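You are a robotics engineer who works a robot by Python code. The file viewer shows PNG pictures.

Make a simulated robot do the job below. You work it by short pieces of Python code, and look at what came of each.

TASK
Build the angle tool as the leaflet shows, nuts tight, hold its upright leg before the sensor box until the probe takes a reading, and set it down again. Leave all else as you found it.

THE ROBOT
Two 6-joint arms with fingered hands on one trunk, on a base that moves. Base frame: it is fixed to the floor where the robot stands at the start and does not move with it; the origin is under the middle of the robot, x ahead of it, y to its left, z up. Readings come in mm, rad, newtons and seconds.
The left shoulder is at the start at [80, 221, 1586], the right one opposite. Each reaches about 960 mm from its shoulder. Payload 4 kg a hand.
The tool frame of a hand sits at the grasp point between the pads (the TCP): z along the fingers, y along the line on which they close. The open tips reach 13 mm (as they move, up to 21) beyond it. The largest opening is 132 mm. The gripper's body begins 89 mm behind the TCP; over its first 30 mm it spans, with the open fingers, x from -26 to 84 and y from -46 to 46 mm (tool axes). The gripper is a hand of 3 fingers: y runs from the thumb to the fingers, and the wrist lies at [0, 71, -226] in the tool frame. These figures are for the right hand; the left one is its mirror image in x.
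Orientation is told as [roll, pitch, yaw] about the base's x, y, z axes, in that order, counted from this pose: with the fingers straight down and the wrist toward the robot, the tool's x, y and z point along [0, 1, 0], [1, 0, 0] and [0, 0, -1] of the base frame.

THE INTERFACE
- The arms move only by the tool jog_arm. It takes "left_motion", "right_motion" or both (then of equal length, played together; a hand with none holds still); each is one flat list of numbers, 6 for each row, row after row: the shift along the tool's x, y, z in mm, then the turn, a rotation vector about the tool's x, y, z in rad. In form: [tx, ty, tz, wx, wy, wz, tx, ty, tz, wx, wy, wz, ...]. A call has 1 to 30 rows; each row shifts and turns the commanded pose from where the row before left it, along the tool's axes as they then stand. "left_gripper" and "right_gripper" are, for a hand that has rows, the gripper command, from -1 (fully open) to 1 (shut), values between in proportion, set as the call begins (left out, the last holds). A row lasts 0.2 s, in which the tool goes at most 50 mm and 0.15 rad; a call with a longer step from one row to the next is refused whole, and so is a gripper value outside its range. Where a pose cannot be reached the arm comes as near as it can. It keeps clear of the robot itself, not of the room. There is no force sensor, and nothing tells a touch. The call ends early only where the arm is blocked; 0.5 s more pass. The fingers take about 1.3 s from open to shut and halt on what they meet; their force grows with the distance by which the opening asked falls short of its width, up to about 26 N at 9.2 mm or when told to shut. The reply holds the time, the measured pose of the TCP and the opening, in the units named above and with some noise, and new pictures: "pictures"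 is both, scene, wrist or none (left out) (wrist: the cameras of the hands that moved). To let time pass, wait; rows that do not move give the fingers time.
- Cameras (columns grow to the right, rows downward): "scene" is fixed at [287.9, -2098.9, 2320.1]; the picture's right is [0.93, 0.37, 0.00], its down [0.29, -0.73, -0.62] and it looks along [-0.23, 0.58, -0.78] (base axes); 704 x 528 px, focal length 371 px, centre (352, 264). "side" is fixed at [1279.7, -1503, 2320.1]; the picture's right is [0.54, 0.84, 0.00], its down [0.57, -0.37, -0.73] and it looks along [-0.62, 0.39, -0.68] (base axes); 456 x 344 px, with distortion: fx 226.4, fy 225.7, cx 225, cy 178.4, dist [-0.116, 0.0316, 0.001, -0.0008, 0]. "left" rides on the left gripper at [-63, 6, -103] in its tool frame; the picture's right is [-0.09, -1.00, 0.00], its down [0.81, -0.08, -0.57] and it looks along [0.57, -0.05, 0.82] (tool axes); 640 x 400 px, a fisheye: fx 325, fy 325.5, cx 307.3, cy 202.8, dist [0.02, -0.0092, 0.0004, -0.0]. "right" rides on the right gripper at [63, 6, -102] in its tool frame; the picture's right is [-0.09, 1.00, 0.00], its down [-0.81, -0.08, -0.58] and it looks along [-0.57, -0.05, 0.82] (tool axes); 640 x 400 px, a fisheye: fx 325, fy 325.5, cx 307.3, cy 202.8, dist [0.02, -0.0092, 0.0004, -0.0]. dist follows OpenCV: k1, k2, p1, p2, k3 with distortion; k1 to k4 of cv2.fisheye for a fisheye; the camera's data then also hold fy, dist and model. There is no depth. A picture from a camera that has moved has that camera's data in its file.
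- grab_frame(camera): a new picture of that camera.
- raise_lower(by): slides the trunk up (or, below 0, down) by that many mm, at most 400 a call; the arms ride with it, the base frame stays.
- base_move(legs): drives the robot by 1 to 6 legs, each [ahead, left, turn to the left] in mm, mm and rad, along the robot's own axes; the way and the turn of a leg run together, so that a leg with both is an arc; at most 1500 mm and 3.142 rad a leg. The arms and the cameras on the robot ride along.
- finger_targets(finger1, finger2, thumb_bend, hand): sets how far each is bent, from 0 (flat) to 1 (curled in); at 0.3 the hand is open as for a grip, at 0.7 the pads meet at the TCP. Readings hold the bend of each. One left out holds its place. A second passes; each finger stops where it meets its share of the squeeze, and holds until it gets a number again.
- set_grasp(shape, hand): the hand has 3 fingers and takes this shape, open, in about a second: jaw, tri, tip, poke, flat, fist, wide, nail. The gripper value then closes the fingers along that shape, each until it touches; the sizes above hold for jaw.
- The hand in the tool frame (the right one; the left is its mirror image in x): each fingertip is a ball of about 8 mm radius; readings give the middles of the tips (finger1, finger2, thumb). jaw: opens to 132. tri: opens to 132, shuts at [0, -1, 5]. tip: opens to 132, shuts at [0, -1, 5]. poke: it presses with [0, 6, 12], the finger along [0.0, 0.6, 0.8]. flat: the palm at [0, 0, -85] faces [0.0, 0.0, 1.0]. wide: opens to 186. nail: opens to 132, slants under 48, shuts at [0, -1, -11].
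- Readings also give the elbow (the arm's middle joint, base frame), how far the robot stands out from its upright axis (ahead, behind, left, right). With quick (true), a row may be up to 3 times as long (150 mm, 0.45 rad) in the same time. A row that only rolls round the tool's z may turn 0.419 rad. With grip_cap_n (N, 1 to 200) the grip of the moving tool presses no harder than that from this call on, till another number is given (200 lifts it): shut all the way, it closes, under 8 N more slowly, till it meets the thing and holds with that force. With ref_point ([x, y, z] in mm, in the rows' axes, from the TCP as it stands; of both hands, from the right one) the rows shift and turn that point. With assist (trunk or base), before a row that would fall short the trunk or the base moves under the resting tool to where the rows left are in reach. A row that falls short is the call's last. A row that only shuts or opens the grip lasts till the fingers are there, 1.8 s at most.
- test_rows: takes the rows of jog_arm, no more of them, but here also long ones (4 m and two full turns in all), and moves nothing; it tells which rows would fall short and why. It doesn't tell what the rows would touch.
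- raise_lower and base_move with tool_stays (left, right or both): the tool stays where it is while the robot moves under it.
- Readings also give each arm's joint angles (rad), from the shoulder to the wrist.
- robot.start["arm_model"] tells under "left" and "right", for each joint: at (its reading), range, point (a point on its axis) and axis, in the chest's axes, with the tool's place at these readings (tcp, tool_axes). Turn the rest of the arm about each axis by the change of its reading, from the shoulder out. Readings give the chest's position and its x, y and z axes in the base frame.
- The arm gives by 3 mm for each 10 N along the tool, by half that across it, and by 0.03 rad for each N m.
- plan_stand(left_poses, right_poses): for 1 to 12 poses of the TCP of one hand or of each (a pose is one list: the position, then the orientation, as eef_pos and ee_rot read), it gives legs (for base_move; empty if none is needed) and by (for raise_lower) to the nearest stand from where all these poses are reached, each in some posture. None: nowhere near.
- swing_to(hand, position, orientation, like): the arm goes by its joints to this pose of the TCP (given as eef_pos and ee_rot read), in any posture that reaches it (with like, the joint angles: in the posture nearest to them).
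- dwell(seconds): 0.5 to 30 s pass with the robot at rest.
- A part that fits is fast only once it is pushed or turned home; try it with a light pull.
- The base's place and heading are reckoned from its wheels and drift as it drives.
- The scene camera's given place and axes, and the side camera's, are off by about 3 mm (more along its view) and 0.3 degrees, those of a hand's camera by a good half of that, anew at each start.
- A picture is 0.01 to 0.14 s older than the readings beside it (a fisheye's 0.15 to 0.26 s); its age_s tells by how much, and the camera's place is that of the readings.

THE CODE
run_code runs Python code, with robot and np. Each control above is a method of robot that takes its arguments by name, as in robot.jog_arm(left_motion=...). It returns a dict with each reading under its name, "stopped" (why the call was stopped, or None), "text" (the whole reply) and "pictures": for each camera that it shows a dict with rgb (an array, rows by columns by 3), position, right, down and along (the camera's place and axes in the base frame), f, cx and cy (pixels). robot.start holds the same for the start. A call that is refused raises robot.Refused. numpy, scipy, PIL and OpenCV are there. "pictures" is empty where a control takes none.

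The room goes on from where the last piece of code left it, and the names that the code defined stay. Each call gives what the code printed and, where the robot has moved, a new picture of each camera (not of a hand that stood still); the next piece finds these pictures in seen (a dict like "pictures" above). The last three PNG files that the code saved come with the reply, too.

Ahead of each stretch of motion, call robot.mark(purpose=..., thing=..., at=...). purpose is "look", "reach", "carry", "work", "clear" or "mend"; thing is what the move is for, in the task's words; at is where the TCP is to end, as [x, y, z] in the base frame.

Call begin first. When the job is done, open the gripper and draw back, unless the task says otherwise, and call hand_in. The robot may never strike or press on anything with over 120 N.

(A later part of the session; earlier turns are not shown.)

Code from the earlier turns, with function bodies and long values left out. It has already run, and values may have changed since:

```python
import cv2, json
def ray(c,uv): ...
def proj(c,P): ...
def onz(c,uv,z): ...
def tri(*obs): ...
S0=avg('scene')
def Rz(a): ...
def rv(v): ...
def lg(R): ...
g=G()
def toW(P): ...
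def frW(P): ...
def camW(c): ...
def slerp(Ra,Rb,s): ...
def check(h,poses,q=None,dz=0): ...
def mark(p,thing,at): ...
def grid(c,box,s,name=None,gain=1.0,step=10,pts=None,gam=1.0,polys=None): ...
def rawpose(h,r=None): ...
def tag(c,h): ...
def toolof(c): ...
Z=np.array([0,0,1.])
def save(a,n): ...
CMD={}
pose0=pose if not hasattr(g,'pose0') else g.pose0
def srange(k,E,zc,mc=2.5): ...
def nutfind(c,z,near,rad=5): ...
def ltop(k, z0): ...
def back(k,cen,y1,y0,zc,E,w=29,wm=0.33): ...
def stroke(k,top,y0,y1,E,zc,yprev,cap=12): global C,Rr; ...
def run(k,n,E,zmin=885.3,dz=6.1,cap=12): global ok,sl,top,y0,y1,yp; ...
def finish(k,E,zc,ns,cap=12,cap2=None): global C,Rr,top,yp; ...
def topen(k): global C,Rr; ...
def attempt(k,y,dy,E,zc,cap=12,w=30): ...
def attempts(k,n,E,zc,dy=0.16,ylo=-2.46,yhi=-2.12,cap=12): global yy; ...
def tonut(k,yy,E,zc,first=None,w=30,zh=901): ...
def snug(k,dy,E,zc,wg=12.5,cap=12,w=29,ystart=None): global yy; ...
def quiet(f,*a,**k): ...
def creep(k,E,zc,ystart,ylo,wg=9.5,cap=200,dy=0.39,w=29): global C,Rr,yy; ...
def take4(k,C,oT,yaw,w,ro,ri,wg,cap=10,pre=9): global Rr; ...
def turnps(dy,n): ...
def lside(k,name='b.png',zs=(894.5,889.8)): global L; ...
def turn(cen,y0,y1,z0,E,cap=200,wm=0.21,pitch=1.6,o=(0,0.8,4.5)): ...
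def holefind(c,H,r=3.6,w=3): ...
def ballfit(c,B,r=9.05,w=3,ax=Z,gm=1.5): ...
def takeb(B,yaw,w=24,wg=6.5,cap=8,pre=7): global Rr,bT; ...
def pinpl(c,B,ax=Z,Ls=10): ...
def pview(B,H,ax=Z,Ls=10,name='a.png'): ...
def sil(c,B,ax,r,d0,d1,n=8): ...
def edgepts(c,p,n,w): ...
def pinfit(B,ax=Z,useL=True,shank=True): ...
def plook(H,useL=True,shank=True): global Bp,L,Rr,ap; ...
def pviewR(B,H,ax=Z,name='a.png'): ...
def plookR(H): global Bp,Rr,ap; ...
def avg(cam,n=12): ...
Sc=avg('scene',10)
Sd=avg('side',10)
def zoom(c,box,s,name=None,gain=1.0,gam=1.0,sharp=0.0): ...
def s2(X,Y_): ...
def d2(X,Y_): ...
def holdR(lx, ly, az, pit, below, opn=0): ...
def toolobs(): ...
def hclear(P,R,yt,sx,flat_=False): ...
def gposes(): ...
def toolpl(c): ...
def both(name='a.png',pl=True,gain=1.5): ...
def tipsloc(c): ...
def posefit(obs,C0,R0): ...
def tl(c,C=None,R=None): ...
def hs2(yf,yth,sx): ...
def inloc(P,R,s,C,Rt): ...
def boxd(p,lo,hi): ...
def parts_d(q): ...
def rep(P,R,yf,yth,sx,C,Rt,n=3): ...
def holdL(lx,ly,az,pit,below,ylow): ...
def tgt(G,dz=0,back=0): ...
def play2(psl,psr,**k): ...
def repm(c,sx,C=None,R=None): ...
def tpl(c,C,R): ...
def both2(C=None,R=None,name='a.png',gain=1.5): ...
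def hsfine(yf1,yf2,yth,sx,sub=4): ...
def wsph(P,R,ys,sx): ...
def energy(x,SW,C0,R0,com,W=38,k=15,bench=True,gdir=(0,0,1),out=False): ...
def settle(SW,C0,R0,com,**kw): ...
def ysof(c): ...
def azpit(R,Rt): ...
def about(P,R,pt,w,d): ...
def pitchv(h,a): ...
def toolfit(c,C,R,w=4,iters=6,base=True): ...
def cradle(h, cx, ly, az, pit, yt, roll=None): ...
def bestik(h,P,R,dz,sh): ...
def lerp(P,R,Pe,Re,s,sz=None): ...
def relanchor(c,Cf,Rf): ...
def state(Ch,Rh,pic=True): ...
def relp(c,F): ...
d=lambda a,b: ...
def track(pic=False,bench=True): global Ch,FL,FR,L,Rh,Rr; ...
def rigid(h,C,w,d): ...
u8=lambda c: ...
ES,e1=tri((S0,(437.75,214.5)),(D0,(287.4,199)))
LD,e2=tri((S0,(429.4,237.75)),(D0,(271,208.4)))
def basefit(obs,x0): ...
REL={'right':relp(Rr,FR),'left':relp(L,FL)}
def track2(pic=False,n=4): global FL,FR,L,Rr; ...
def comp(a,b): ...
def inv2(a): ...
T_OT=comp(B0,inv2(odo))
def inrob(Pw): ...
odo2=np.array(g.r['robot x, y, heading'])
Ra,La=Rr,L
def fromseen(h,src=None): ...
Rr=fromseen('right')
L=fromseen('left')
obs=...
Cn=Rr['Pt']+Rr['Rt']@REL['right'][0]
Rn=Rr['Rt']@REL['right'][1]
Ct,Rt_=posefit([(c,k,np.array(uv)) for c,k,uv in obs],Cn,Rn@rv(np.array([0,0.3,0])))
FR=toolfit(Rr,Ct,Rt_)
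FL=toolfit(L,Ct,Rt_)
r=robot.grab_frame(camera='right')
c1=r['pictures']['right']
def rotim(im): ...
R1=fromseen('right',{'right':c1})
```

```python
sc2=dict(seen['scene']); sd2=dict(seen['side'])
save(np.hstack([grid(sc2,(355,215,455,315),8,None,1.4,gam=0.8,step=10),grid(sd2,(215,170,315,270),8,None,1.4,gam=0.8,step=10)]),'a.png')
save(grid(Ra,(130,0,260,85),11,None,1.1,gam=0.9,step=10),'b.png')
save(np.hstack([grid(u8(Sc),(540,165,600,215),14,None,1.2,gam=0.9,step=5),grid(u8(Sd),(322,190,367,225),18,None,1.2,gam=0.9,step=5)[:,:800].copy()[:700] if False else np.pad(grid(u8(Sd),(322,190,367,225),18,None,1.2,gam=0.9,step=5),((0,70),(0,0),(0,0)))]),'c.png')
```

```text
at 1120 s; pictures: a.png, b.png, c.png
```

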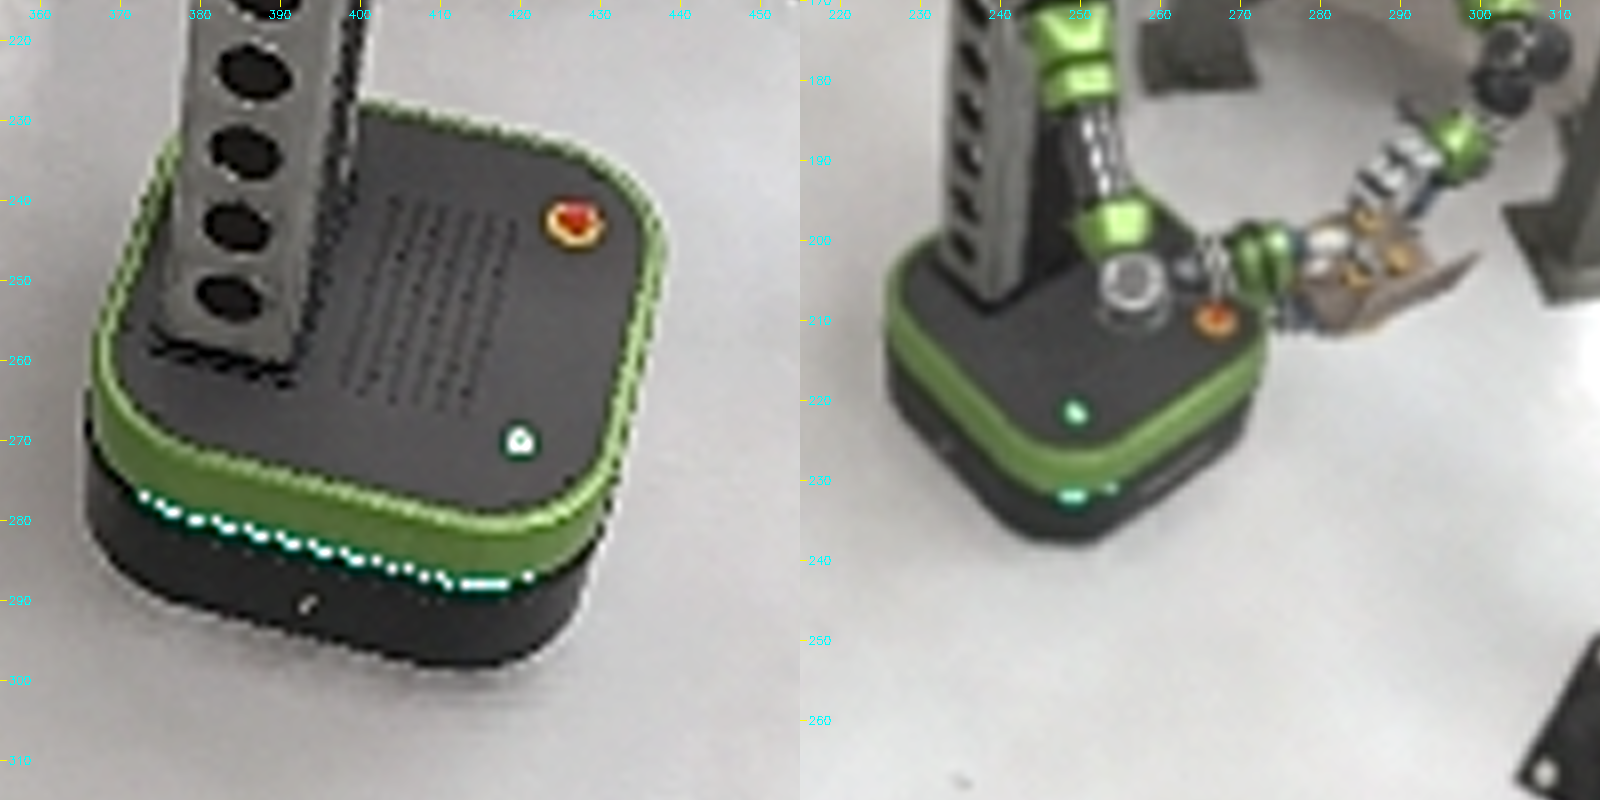

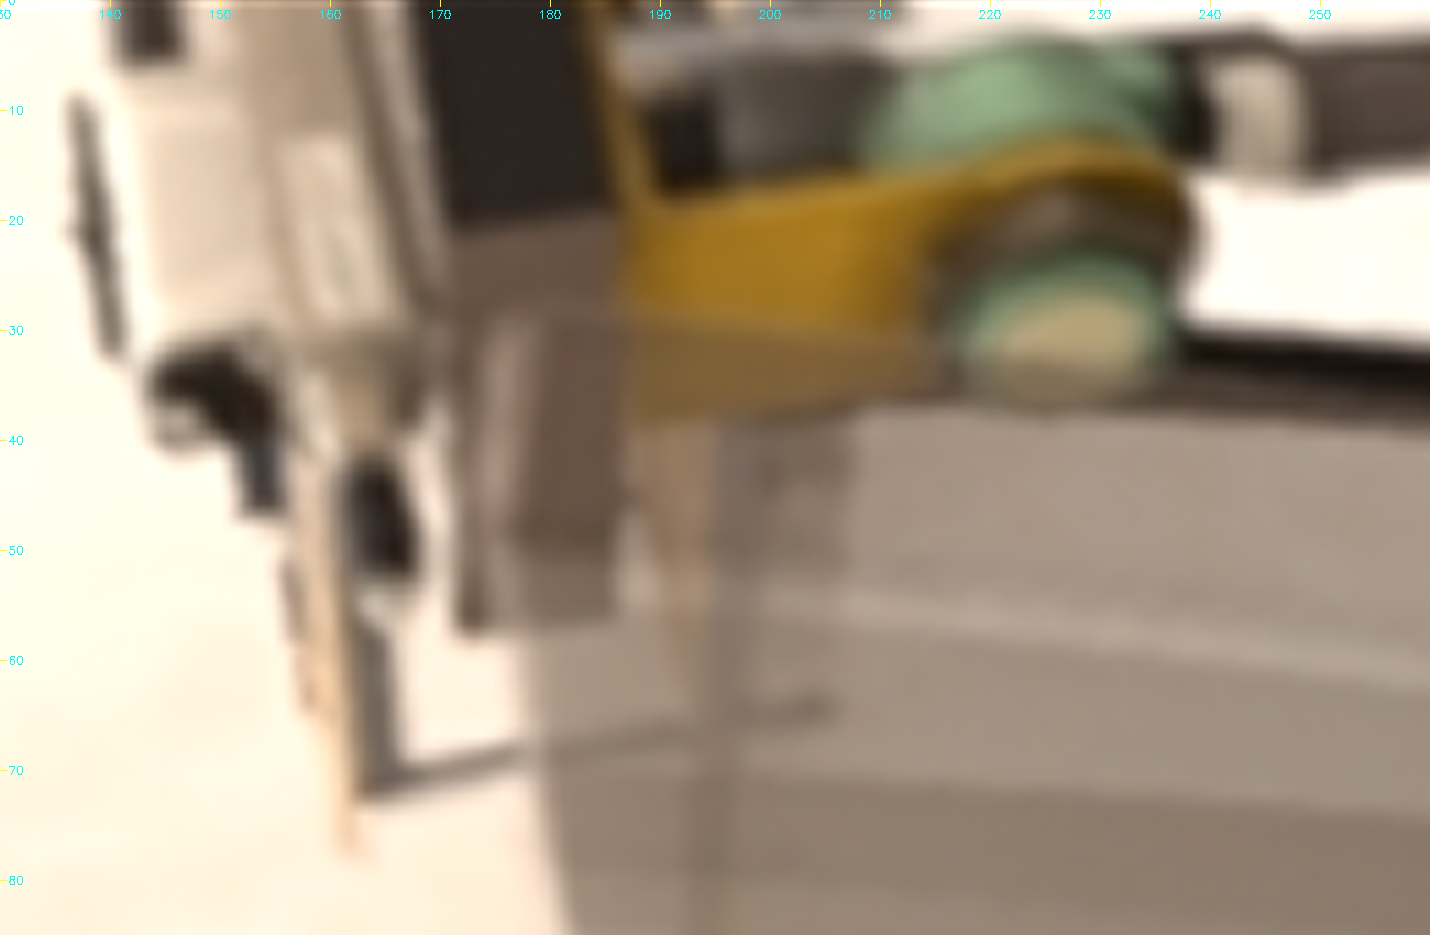

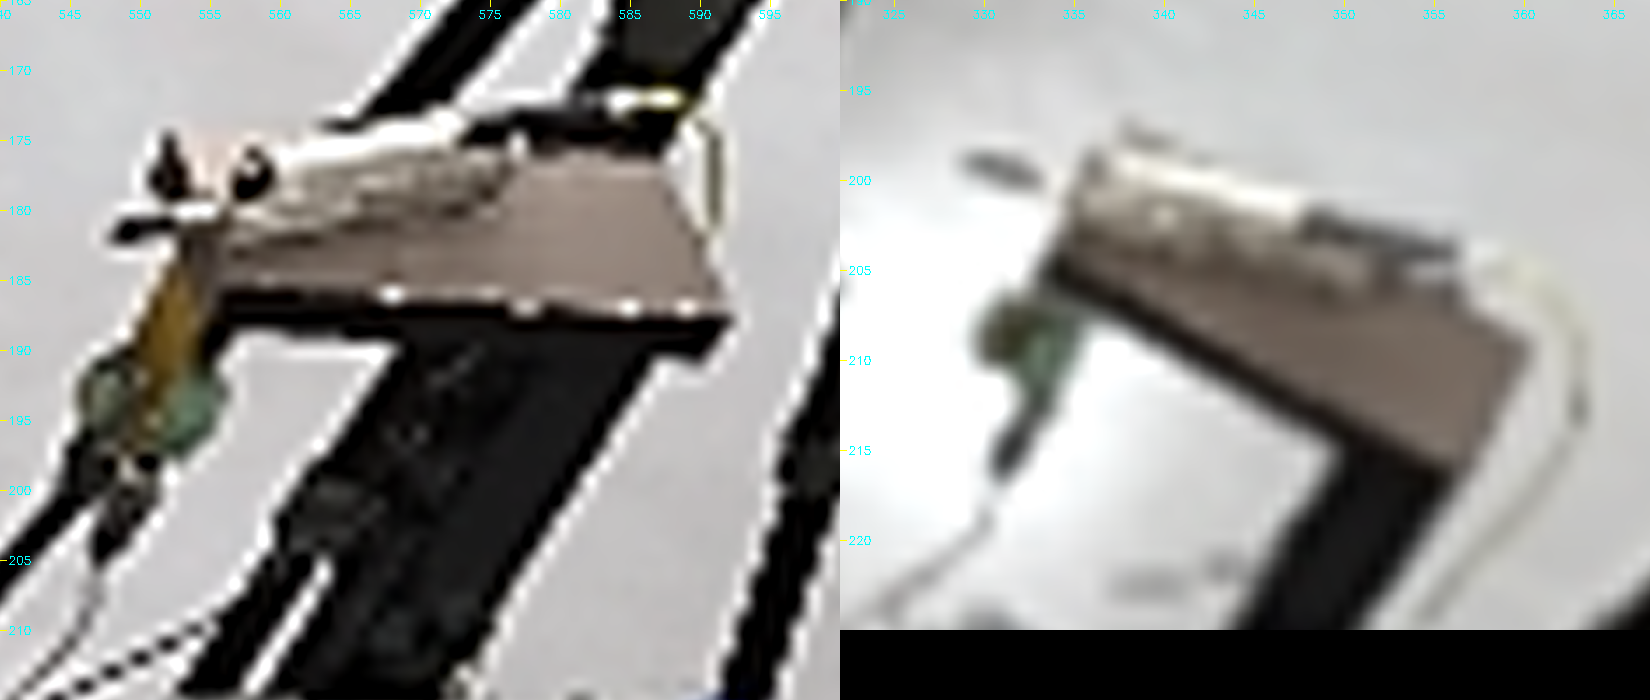

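```python
B2=basefit([(sc2,ES,(426.75,242.75)),(sc2,LD,(420,270.1)),(sd2,ES,(266.9,209.9)),(sd2,LD,(249.4,221.5))],comp(T_OT,odo2)); print(B2,comp(T_OT,odo2))
T_OT=comp(B2,inv2(odo2))
def W2T(P): return Rz(T_OT[2])@frW(P)+np.r_[T_OT[:2],0]
def T2W(P): return toW(Rz(-T_OT[2])@(np.array(P,float)-np.r_[T_OT[:2],0]))
def camT(c):
    c=dict(c); c['position']=W2T(c['position']); Q=Rz(T_OT[2])@g.R
    for k in ('right','down','along'): c[k]=Q@np.array(c[k])
    return c
RaT=camT(Ra); print(RaT['position'].round())
bolts=onz(S0,[(508.7,265.5),(515,288),(544.8,289.5)],14); print(bolts.round(),proj(RaT,bolts).round(1),'seen at (479,35),(528,0)')
ST={}
for k,o in {'bellows':((164.5,47.5),(550,181.3),(331,199.4)),'tip':((165,55),(546.5,182),(327.8,198.6)),'sensor':((227,31.5),(546.5,193.3),(330,208.5)),'corner':((170.8,21),(555.5,185.5),(334,204.3)),'plug':((244.5,10.5),(548.5,198.3),(332.3,213.2))}.items():
    P,e=tri((RaT,o[0]),(Sc,o[1]),(Sd,o[2])); ST[k]=P; print(k,P.round(),e)
print('rear corner',tri((Sc,(592.5,187.5)),(Sd,(356.5,216))),'cyl rear',tri((Sc,(583,172.5)),(Sd,(356.3,204))))
z=ST['corner'][2]; print('rear corner on z',onz(Sc,(592.5,187.5),z).round(),onz(Sd,(356.5,216),z).round(),'far front',onz(Sc,(553,180.5),z).round())
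for uv in [(164.5,47.5),(162.7,31),(156,0),(185.5,19.5),(170.8,21),(167.5,0),(171.7,58)]:
    d=ray(RaT,uv); print(uv,'az',round(np.arctan2(d[1],d[0]),3),'el',round(np.arcsin(d[2]),3))
```

```text
res [ 0.   0.1 -0.1  0.2 -0.1 -0.1  0.3 -0.3]
[   3.507 -333.693    0.074] [ -30.993 -321.747    0.095]
[ 578. -584.  980.]
[[ 778.   50.   14.]
 [ 849. -155.   14.]
 [1059.  -88.   14.]] [[478.   39.6]
 [524.9   3.7]
 [487.9 -50.7]] seen at (479,35),(528,0)
bellows [ 729. -116.  958.] [9.2, 6.0, 3.9]
tip [ 710. -135.  960.] [10.7, 6.5, 4.7]
sensor [ 747. -101.  858.] [5.7, 7.5, 2.1]
corner [ 768. -120.  941.] [7.9, 8.2, 1.7]
plug [778. -94. 822.] [10.0, 12.5, 2.7]
rear corner (array([952.386, -72.371, 949.902]), [0.0, 0.0]) cyl rear (array([886.292,  -1.778, 984.625]), [0.1, 0.1])
rear corner on z [957. -60. 941.] [950. -63. 941.] far front [744. -76. 941.]
(164.5, 47.5) az 1.241 el -0.051
(162.7, 31) az 1.192 el -0.052
(156, 0) az 1.098 el -0.043
(185.5, 19.5) az 1.17 el -0.121
(170.8, 21) az 1.167 el -0.079
(167.5, 0) az 1.104 el -0.076
(171.7, 58) az 1.276 el -0.067
at 1120 s; pictures: none, as the robot has not moved
```

```python
RT=camT(R1); print(proj(RT,bolts).round(1))
for k,o in {'bellows':((165.9,49.5),(550,181.3),(331,199.4)),'tip':((166.4,57),(546.5,182),(327.8,198.6)),'sensor':((228,34),(546.5,193.3),(330,208.5)),'corner':((172.5,23.3),(555.5,185.5),(334,204.3)),'plug':((245.5,13.5),(548.5,198.3),(332.3,213.2))}.items():
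    P,e=tri((RT,o[0]),(Sc,o[1]),(Sd,o[2])); ST[k]=P; print(k,P.round(),e)
def hd(c,a,b,z): p=onz(c,[a,b],z); d=p[1]-p[0]; return p.round().tolist(),round(float(np.arctan2(d[1],d[0])),3)
print('probe',hd(Sc,(548,181.8),(576,177.5),956),hd(Sd,(329,198.7),(351,204.8),956))
print('upper cyl',hd(Sc,(560,176.3),(583,172.5),980),hd(Sd,(337.5,199),(356.3,204),980))
print('plate edge',hd(Sc,(555.5,185.5),(592.5,187.5),941),hd(Sd,(334,204.3),(356.5,216),941))
print('sensor axis',hd(Sc,(546.5,193.3),(555,194.3),860))
# sensor face ellipse in the right picture: 19.5 px high, 9.5 wide -> angle off its axis
print('view bearing',np.arctan2(*ray(RT,(228,34))[1::-1]),'dist',np.linalg.norm(ST['sensor']-RT['position']))
```

```text
[[478.1  43.9]
 [525.2   8.5]
 [488.8 -46.2]]
bellows [ 729. -116.  958.] [9.6, 6.3, 4.0]
tip [ 711. -135.  961.] [11.1, 6.9, 4.8]
sensor [ 747. -102.  859.] [6.0, 7.8, 2.1]
corner [ 768. -120.  942.] [8.0, 8.4, 1.7]
plug [778. -94. 823.] [10.0, 12.6, 2.9]
probe ([[713.0, -121.0, 956.0], [862.0, -21.0, 956.0]], 0.592) ([[710.0, -118.0, 956.0], [858.0, -16.0, 956.0]], 0.608)
upper cyl ([[767.0, -79.0, 980.0], [888.0, 5.0, 980.0]], 0.608) ([[762.0, -84.0, 980.0], [885.0, 4.0, 980.0]], 0.622)
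plate edge ([[760.0, -118.0, 941.0], [957.0, -59.0, 941.0]], 0.289) ([[768.0, -118.0, 941.0], [950.0, -63.0, 941.0]], 0.292)
sensor axis ([[741.0, -96.0, 860.0], [789.0, -87.0, 860.0]], 0.188)
view bearing 1.2280581154649324 dist 525.6611008243774
at 1120 s; pictures: none, as the robot has not moved
```

```python
def tipgap(c,F,x,y,r=7.5,z=4.8):
    p=F[1].T@(c['Pt']+c['Rt']@np.array([x,y,z])-F[0]); D=parts_d(np.r_[p,r][None]); k=min(D,key=lambda k:D[k][0]); return p.round(1).tolist(),k,round(float(D[k][0]),1)
# support line in tool coordinates
A_=np.array([-22,75,-4.6]); B_=np.array([40,-47,-4.6]); u_=(A_-B_)/np.linalg.norm(A_-B_)
def untilt(F,a):
    Q=rv(-a*u_); return F[0]+F[1]@(A_-Q@A_),F[1]@Q
for a in (0,0.08,0.16,0.24):
    F=untilt(FL,a); print('a',a,'world up',(Rn.T@F[1][:,2]).round(3))
    for y in (18,14,11,8,5,2): print('   ',y,tipgap(L,F,-12.1,y),tipgap(L,F,12.3,y))
    F=untilt(FR,a); print('   right thumb',[(y,)+tipgap(Rr,F,0.3,-y,8.5,4) for y in (22.9,13,9)])
```

```text
a 0 world up [0.206 0.096 0.974]
    18 ([-42.9, 20.7, 25.8], 'sa', 2.0) ([-19.6, 21.3, 33.1], 'sa', 7.4)
    14 ([-41.8, 22.4, 22.3], 'sa', -1.7) ([-18.6, 22.9, 29.6], 'sa', 3.9)
    11 ([-41.0, 23.6, 19.7], 'sa', -4.2) ([-17.8, 24.1, 27.0], 'sa', 1.3)
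    8 ([-40.2, 24.8, 17.1], 'sa', -5.6) ([-17.0, 25.3, 24.4], 'sa', -1.3)
    5 ([-39.4, 26.0, 14.4], 'sa', -6.6) ([-16.2, 26.5, 21.7], 'sa', -4.0)
    2 ([-38.7, 27.2, 11.8], 'sa', -7.5) ([-15.4, 27.8, 19.1], 'sa', -6.6)
   right thumb [(22.9, [32.1, -28.4, 40.6], 'sc', 13.9), (13, [33.3, -32.2, 31.5], 'sc', 4.8), (9, [33.8, -33.7, 27.8], 'sc', 1.1)]
a 0.08 world up [0.139 0.056 0.989]
    18 ([-40.6, 21.9, 29.2], 'sa', 3.9) ([-16.9, 22.6, 34.8], 'sa', 9.1)
    14 ([-39.8, 23.4, 25.5], 'sa', 0.1) ([-16.1, 24.1, 31.1], 'sa', 5.4)
    11 ([-39.2, 24.5, 22.8], 'sa', -2.8) ([-15.5, 25.3, 28.4], 'sa', 2.7)
    8 ([-38.6, 25.6, 20.1], 'sa', -5.6) ([-14.9, 26.4, 25.7], 'sa', 0.0)
    5 ([-38.0, 26.8, 17.4], 'sa', -8.2) ([-14.2, 27.5, 23.0], 'sa', -2.7)
    2 ([-37.4, 27.9, 14.7], 'sa', -8.8) ([-13.6, 28.6, 20.3], 'sa', -5.4)
   right thumb [(22.9, [35.3, -26.8, 40.3], 'sc', 13.6), (13, [35.9, -30.9, 31.3], 'sc', 4.6), (9, [36.1, -32.5, 27.7], 'sc', 1.0)]
a 0.16 world up [0.071 0.014 0.997]
    18 ([-38.1, 23.2, 32.3], 'sa', 6.6) ([-14.0, 24.1, 36.2], 'sa', 10.5)
    14 ([-37.5, 24.5, 28.6], 'sa', 2.9) ([-13.5, 25.5, 32.4], 'sa', 6.7)
    11 ([-37.1, 25.6, 25.8], 'sa', 0.1) ([-13.1, 26.5, 29.7], 'sa', 4.0)
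    8 ([-36.7, 26.6, 23.0], 'sa', -2.7) ([-12.7, 27.5, 26.9], 'sa', 1.2)
    5 ([-36.3, 27.6, 20.2], 'sa', -5.5) ([-12.2, 28.5, 24.1], 'sa', -1.6)
    2 ([-35.9, 28.6, 17.4], 'sa', -8.3) ([-11.8, 29.6, 21.3], 'sa', -4.1)
   right thumb [(22.9, [38.5, -25.2, 39.8], 'sc', 13.1), (13, [38.4, -29.6, 30.9], 'sc', 4.2), (9, [38.4, -31.4, 27.3], 'sc', 0.6)]
a 0.24 world up [ 0.002 -0.027  1.   ]
    18 ([-35.4, 24.6, 35.2], 'sa', 9.5) ([-11.1, 25.6, 37.3], 'sa', 11.7)
    14 ([-35.1, 25.8, 31.4], 'sa', 5.7) ([-10.8, 26.8, 33.5], 'sa', 8.0)
    11 ([-34.9, 26.7, 28.6], 'sa', 2.9) ([-10.6, 27.8, 30.7], 'sa', 5.2)
    8 ([-34.7, 27.6, 25.7], 'sa', 0.0) ([-10.4, 28.7, 27.8], 'sa', 2.5)
    5 ([-34.5, 28.6, 22.9], 'sa', -2.8) ([-10.2, 29.6, 25.0], 'sa', -0.1)
    2 ([-34.2, 29.5, 20.0], 'sa', -5.7) ([-10.0, 30.5, 22.1], 'sa', -2.3)
   right thumb [(22.9, [41.6, -23.6, 38.9], 'sc', 12.5), (13, [41.0, -28.3, 30.3], 'sc', 3.8), (9, [40.7, -30.2, 26.8], 'sc', 0.3)]
at 1120 s; pictures: none, as the robot has not moved
```

```python
def ft(hand,**k):
    g.r=robot.finger_targets(hand=hand,**k); print(k,g.r['time'],'L',g.r['left_bend'],[t[1] for t in g.r['left_fingertips']],'R',[t[1] for t in g.r['right_fingertips']],g.r['stopped'])
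robot.mark(purpose='mend',thing='angle tool (level it in the hands)',at=[round(float(x),1) for x in g.r['left_eef_pos']])
ft('left',finger1=0.642,finger2=0.665)
tp=np.array(g.r['left_fingertips'])[:,1]
if abs(tp[0]-18)<3 and tp[2]>-41:
    ft('left',finger1=0.662,finger2=0.682)
    tp=np.array(g.r['left_fingertips'])[:,1]
    if tp[2]>-42: ft('left',finger1=0.677,finger2=0.697)
```

```text
{'finger1': 0.642, 'finger2': 0.665} 1121.2 L [0.64, 0.66, 0.55] [17.9, 15.2, -33.1] R [38.9, 33.5, -22.9] None
{'finger1': 0.662, 'finger2': 0.682} 1122.9 L [0.66, 0.67, 0.56] [14.9, 12.4, -31.2] R [42.1, 32.8, -22.9] None
{'finger1': 0.677, 'finger2': 0.697} 1124.7 L [0.67, 0.67, 0.56] [12.4, 13.7, -31.2] R [35.6, 28.0, -22.9] None
at 1125 s; pictures: scene, right, left, side
```

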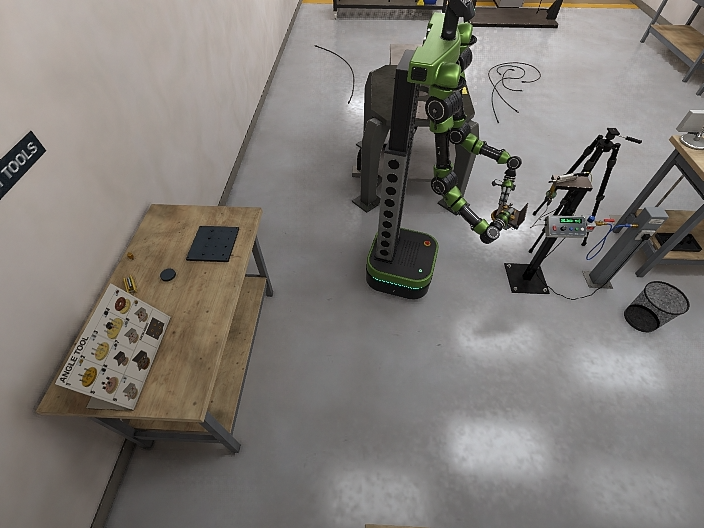

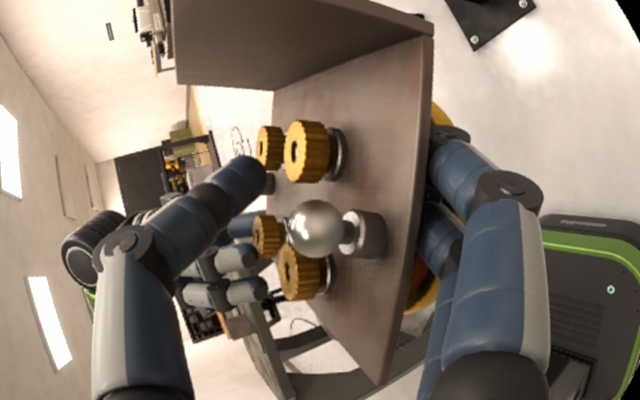

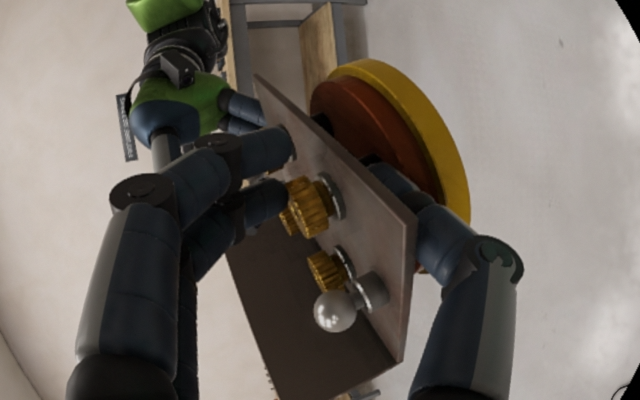

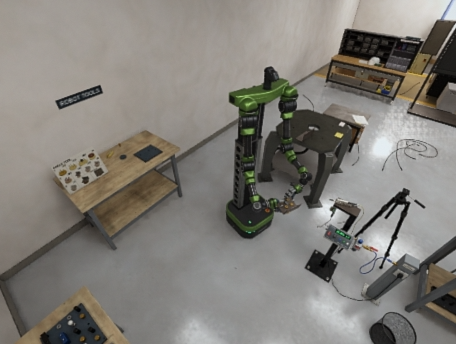

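```python
Rr_old,L_old,FR_old,FL_old=Rr,L,FR,FL
Rr=fromseen('right'); L=fromseen('left')
save(np.vstack([grid(Rr,(120,0,520,400),3.2,None,1.3,gam=0.8,step=20)]),'a.png'); save(grid(L,(150,30,550,400),3.4,None,1.5,gam=0.7,step=20),'b.png')
print(g.r['right_fingertips'],g.r['left_fingertips'])
for c,o in ((Rr,Rr_old),(L,L_old)): print((Rn.T@(c['Pt']-o['Pt'])).round(1),(Rn.T@lg(c['Rt']@o['Rt'].T)).round(3))
```

```text
[[11.6, 35.6, 7.9], [-12.1, 28.0, 7.4], [0.3, -22.9, 4.4]] [[-11.6, 12.4, 4.9], [11.7, 13.7, 7.0], [0.4, -31.2, 4.0]]
[-0.6 -0.5 -1.8] [-0.017 -0.002  0.01 ]
[-0.4  1.5  1.7] [ 0.004  0.002 -0.002]
at 1125 s; pictures: a.png, b.png
```

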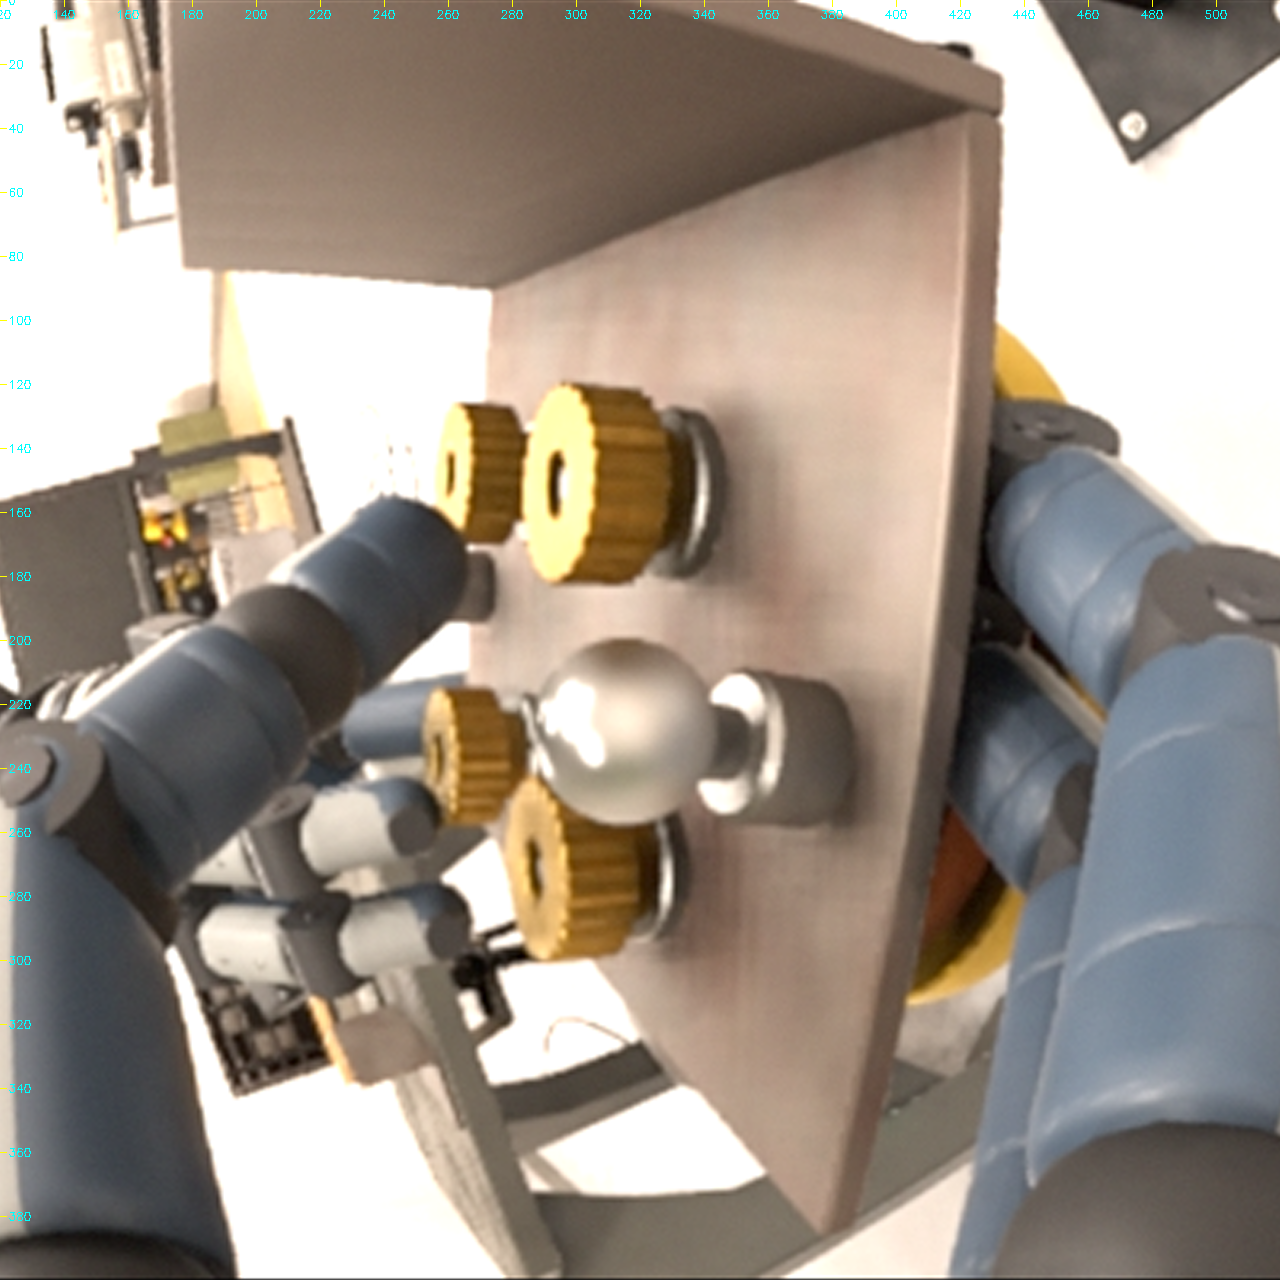

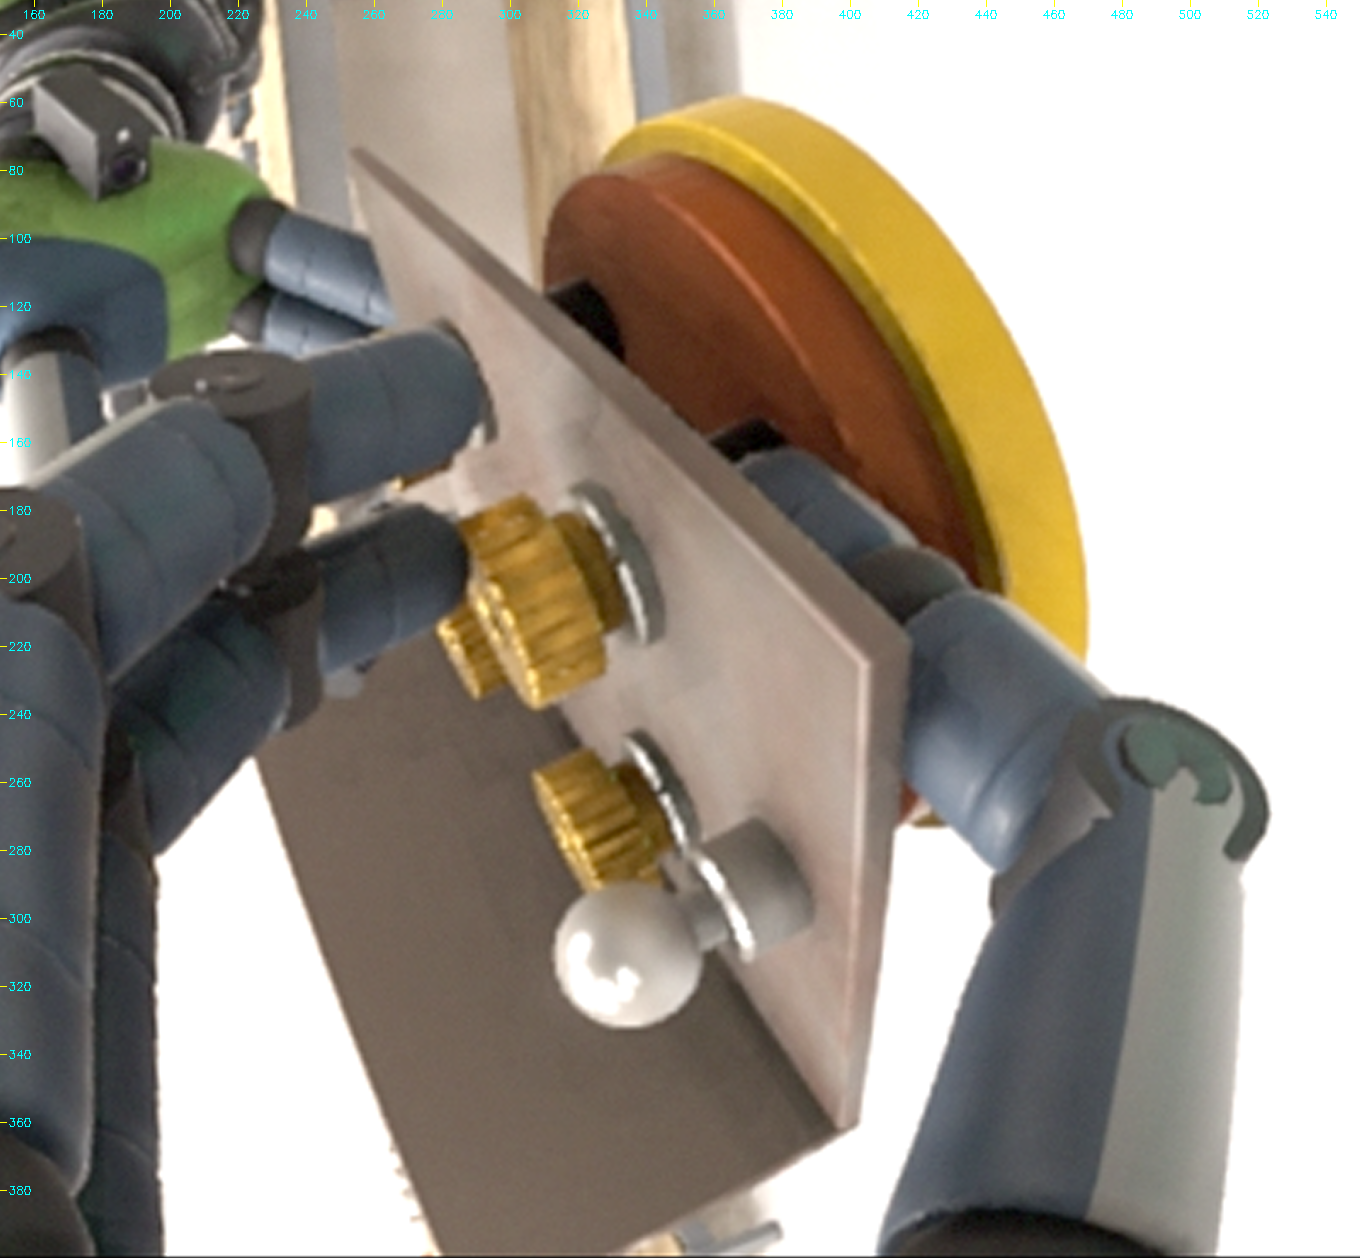

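```python
oR=[('ti_far',(177.8,83.75)),('i_far',(273.75,90.6)),('o_near',(433.4,24.4)),('i_near',(421,35.3)),('f_near',(376.9,385)),('bR',(316,228.4)),('nsc',(295,151.25)),('nsb',(262.2,147.5)),('nsa',(257.5,236)),('nsd',(287.8,272))]
oL=[('f_near',(253.5,74.1)),('f_far',(403.5,224.1)),('fb_far',(416.8,216.8)),('i_far',(396.5,359.4)),('o_far',(402.4,360.9)),('bL',(334.7,310.6)),('nsa',(296.2,212.4)),('nsb',(315.3,275))]
FR=posefit([(Rr,k,np.array(uv)) for k,uv in oR],*FR_old); FL=posefit([(L,k,np.array(uv)) for k,uv in oL],*FL_old)
for c,F,sx in ((Rr,FR,1),(L,FL,-1)):
    print((Rn.T@(F[0]-Cn)).round(1),lg(Rn.T@F[1]).round(3),'world up in tool',(F[1].T@Z).round(3),tl(c,*F),azpit(c['Rt'],F[1])); print(repm(c,sx,*F))
def plan_view(items,name,s=5):
    im=np.full((1100,1700,3),255,np.uint8)
    T=lambda p:(int(450-p[1]*3.6),int(400-p[0]*3.6)); S=lambda p:(int(1280-p[1]*3.2),int(300-p[2]*3.2)); F_=lambda p:(int(1250+p[0]*3.6),int(850-p[2]*3.6))
    cv2.rectangle(im,T((70.1,79.6)),T((-52.8,-79.6)),(0,0,0),1); cv2.line(im,T((65.5,79.6)),T((65.5,-79.6)),(0,0,0),1); cv2.circle(im,T((0,0)),216,(200,100,0),1)
    for x in (-25.9,25.9):
        for y in (-27.9,27.9):
            cv2.circle(im,T((x,y)),46,(200,160,0),1); cv2.circle(im,T((x,y)),32,(0,0,0),1)
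            cv2.rectangle(im,S((0,y+12.7,18.1)),S((0,y-12.7,8)),(200,160,0),1); cv2.rectangle(im,S((0,y+9,-4.6)),S((0,y-9,-25)),(0,0,0),1)
            cv2.rectangle(im,F_((x+12.7,0,18.1)),F_((x-12.7,0,8)),(200,160,0),1); cv2.rectangle(im,F_((x+9,0,-4.6)),F_((x-9,0,-25)),(0,0,0),1)
    for y in (-64,64): cv2.circle(im,T((0,y)),32,(120,120,120),1); cv2.circle(im,T((0,y)),11,(0,0,0),-1); cv2.circle(im,S((0,y,22)),29,(120,120,120),1); cv2.rectangle(im,S((0,y+3,0)),S((0,y-3,-9.7)),(0,0,0),1)
    cv2.rectangle(im,S((0,79.6,0)),S((0,-79.6,-4.6)),(0,0,0),1); cv2.rectangle(im,S((0,60,-25)),S((0,-60,-37)),(200,100,0),1); cv2.rectangle(im,S((0,65,-37)),S((0,-65,-50.4)),(200,160,0),1)
    cv2.rectangle(im,F_((70.1,0,0)),F_((-52.8,0,-4.6)),(0,0,0),1); cv2.rectangle(im,F_((70.1,0,0)),F_((65.5,0,68.4)),(0,0,0),1); cv2.rectangle(im,F_((60,0,-25)),F_((-60,0,-37)),(200,100,0),1); cv2.rectangle(im,F_((65,0,-37)),F_((-65,0,-50.4)),(200,160,0),1)
    for q,col in items:
        for p in q:
            if p[3]>2: cv2.circle(im,T(p),int(p[3]*3.6),col,1); cv2.circle(im,S(p),int(p[3]*3.2),col,1); cv2.circle(im,F_(p),int(p[3]*3.6),col,1)
    save(im,name)
def handq(P,R,tips,sx,F):
    _,q1,_,m=rep(P,R,tips[0],-tips[2],sx,*F); _,q2,_,_=rep(P,R,tips[1],-tips[2],sx,*F); k=list(range(0,16,2))
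    return q1[:m][k],q2[m:2*m][k],q1[2*m:][k]
qr=handq(Rr['Pt'],Rr['Rt'],Rr['tips'][:,1],1,FR); ql=handq(L['Pt'],L['Rt'],L['tips'][:,1],-1,FL)
plan_view([(qr[0],(255,0,0)),(qr[1],(255,0,200)),(qr[2],(0,180,0)),(ql[0],(0,180,180)),(ql[1],(0,120,120)),(ql[2],(0,0,255))],'a.png')
```

```text
res [ 0.5  1.4 -0.8  1.7 -0.2  0.2  0.9 -1.3 -0.5 -0.2  0.3 11.   0.   0.1 -0.1 -0.7  0.3 -1.  -0.4 -0.8]
res [-0.9  0.1  0.   0.2 -0.1  0.4 -0.4  2.5  0.1 -0.6 -0.3 -2.1  0.2 -2.4  2.8  1.5]
[26.3 -1.  -3. ] [-0.087  0.246  0.083] world up in tool [-0.255 -0.076  0.964] [[35.5, -52.9, -11.9], [12.9, -42.6, -12.1], [14.5, -28.8, 38.5]] (1.118, 0.311)
[('f1', [(-1.3, 'flat'), (7.7, 'disc'), (10.8, 'slsc')]), ('f2', [(-1.4, 'shR'), (-0.9, 'flat'), (0.6, 'disc')]), ('th', [(11.9, 'sc'), (23.0, 'ballR'), (25.5, 'sd')])]
[22.2 -1.1 -2.5] [-0.076  0.238  0.081] world up in tool [-0.247 -0.065  0.967] [[-57.7, 26.6, 19.6], [-35.8, 24.4, 27.5], [-33.8, 44.8, -14.1]] (-1.421, 0.38)
[('f1', [(12.0, 'sa'), (12.8, 'flat'), (18.8, 'wsa')]), ('f2', [(2.7, 'sa'), (17.5, 'wsa'), (20.9, 'flat')]), ('th', [(-0.6, 'slsa'), (1.1, 'flat'), (1.3, 'disc')])]
at 1125 s; pictures: a.png
```

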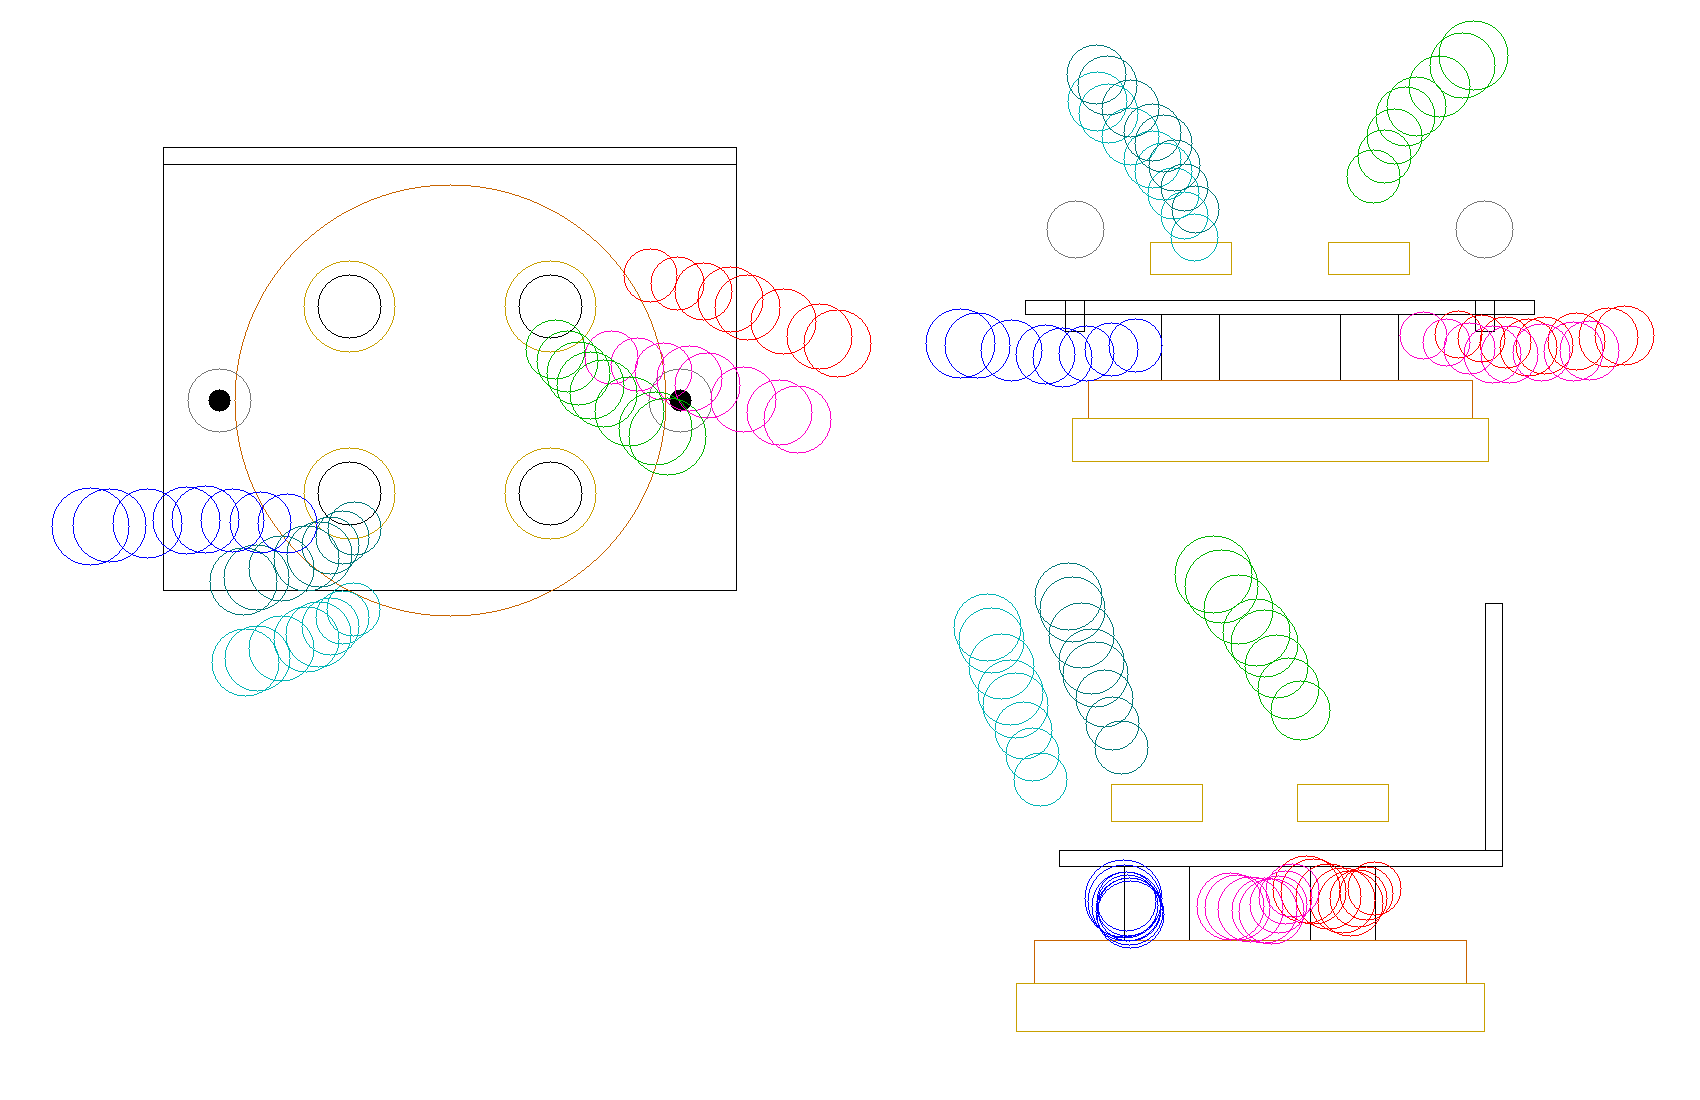

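```python
print(robot.start['arm_model']['right']['range'],robot.start['arm_model']['left']['range'])
Cm=(FR[0]+FL[0])/2; Rm=slerp(FR[1],FL[1],0.5); COM=Cm+Rm@[5,0,-10]
CMD['right']=(Rr['Pt']+[0,0,4.5],Rr['Rt'].copy(),0.); CMD['left']=(L['Pt']+[0,0,1.0],L['Rt'].copy(),0.)
print(pose0('right')[0]-Rr['Pt'],pose0('left')[0]-L['Pt'],rawpose('right')[0]-Rr['Pt'])
def wfor(R,ux,uy):
    u=R@np.array([ux,uy,np.sqrt(1-ux*ux-uy*uy)]); w=np.cross(u,Z); return w/np.linalg.norm(w)*np.arcsin(np.linalg.norm(w))
for ux in (0.15,0.3,0.45):
    w=wfor(Rm,ux,0.0); ss=[0.15,0.42,0.7,0.91,1]
    psr=[rigid('right',COM,w*s,0) for s in ss]; psl=[rigid('left',COM,w*s,0) for s in ss]
    print(ux,(Rm.T@w).round(3),check('right',psr),check('left',psl))
print(g.r['right_joint angles'],g.r['left_joint angles'])
```

```text
[[-1.8675, 1.8675], [-1.15192, 2.16421], [0.0, 0.0], [0.03491, 2.56563], [-2.86234, 2.86234], [-2.00713, 2.00713], [-3.00197, 3.00197]] [[-1.8675, 1.8675], [-1.15192, 2.16421], [0.0, 0.0], [0.03491, 2.56563], [-2.86234, 2.86234], [-2.00713, 2.00713], [-3.00197, 3.00197]]
[ 0.279 -0.441 -0.499] [-0.649  0.063 -0.238] [ 0.929 -1.47  -1.665]
0.15 [ 0.072 -0.404 -0.011] {'margin': np.float64(0.13), 'err': np.float64(0.0), 'dq': np.float64(0.14), 'q': array([ 0.46,  0.17,  0.  ,  0.87,  1.84, -1.87,  0.62])} {'margin': np.float64(0.7), 'err': np.float64(0.0), 'dq': np.float64(0.11), 'q': array([-0.35,  0.01,  0.  ,  1.47,  0.44, -0.95, -1.63])}
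0.3 [ 0.071 -0.558 -0.022] {'margin': np.float64(0.06), 'err': np.float64(0.0), 'dq': np.float64(0.19), 'q': array([ 0.46,  0.19,  0.  ,  0.8 ,  1.81, -1.95,  0.42])} {'margin': np.float64(0.73), 'err': np.float64(0.0), 'dq': np.float64(0.17), 'q': array([-0.36, -0.04,  0.  ,  1.45,  0.49, -0.76, -1.75])}
0.45 [ 0.069 -0.72  -0.035] {'margin': np.float64(-0.01), 'err': np.float64(0.0), 'dq': np.float64(0.26), 'q': array([ 0.46,  0.22,  0.  ,  0.71,  1.76, -2.02,  0.2 ])} {'margin': np.float64(0.75), 'err': np.float64(0.0), 'dq': np.float64(0.23), 'q': array([-0.37, -0.06,  0.  ,  1.4 ,  0.6 , -0.56, -1.94])}
[0.436, 0.138, 0.0, 1.058, 1.768, -1.649, 1.107] [-0.291, 0.171, 0.0, 1.332, 0.525, -1.353, -1.491]
at 1125 s; pictures: none, as the robot has not moved
```

```python
w=wfor(Rm,0.15,0.0); ss=[0.15,0.42,0.7,0.91,1,1]; sp_=[0,0,0,1.5,3,4]
dr=-np.array([np.cos(1.2),np.sin(1.2),0])
psr=[rigid('right',COM,w*s,rv(w*s)@Rm@dr*k) for s,k in zip(ss,sp_)]; psl=[rigid('left',COM,w*s,0) for s in ss]
mark('mend','angle tool (tilt it back in the hands)',psr[-1][0])
play2(psl,psr)
print(g.r['left_bend'],g.r['right_bend'])
```

```text
left 1126.3 e [ 0.7  1.2 -3.2] [-0.001  0.002 -0.004] [[-11.6, 12.4, 4.9], [12.9, 14.3, 6.0], [0.4, -29.6, 4.1]] None
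right 1126.3 e [-0.6  0.  -6. ] [ 0.003 -0.006 -0.006] [[12.5, 32.1, 6.9], [-12.1, 25.1, 7.1], [0.3, -22.9, 4.4]] None
[0.67, 0.66, 0.57] [0.55, 0.59, 0.62]
at 1126 s; pictures: scene, right, left, side
```

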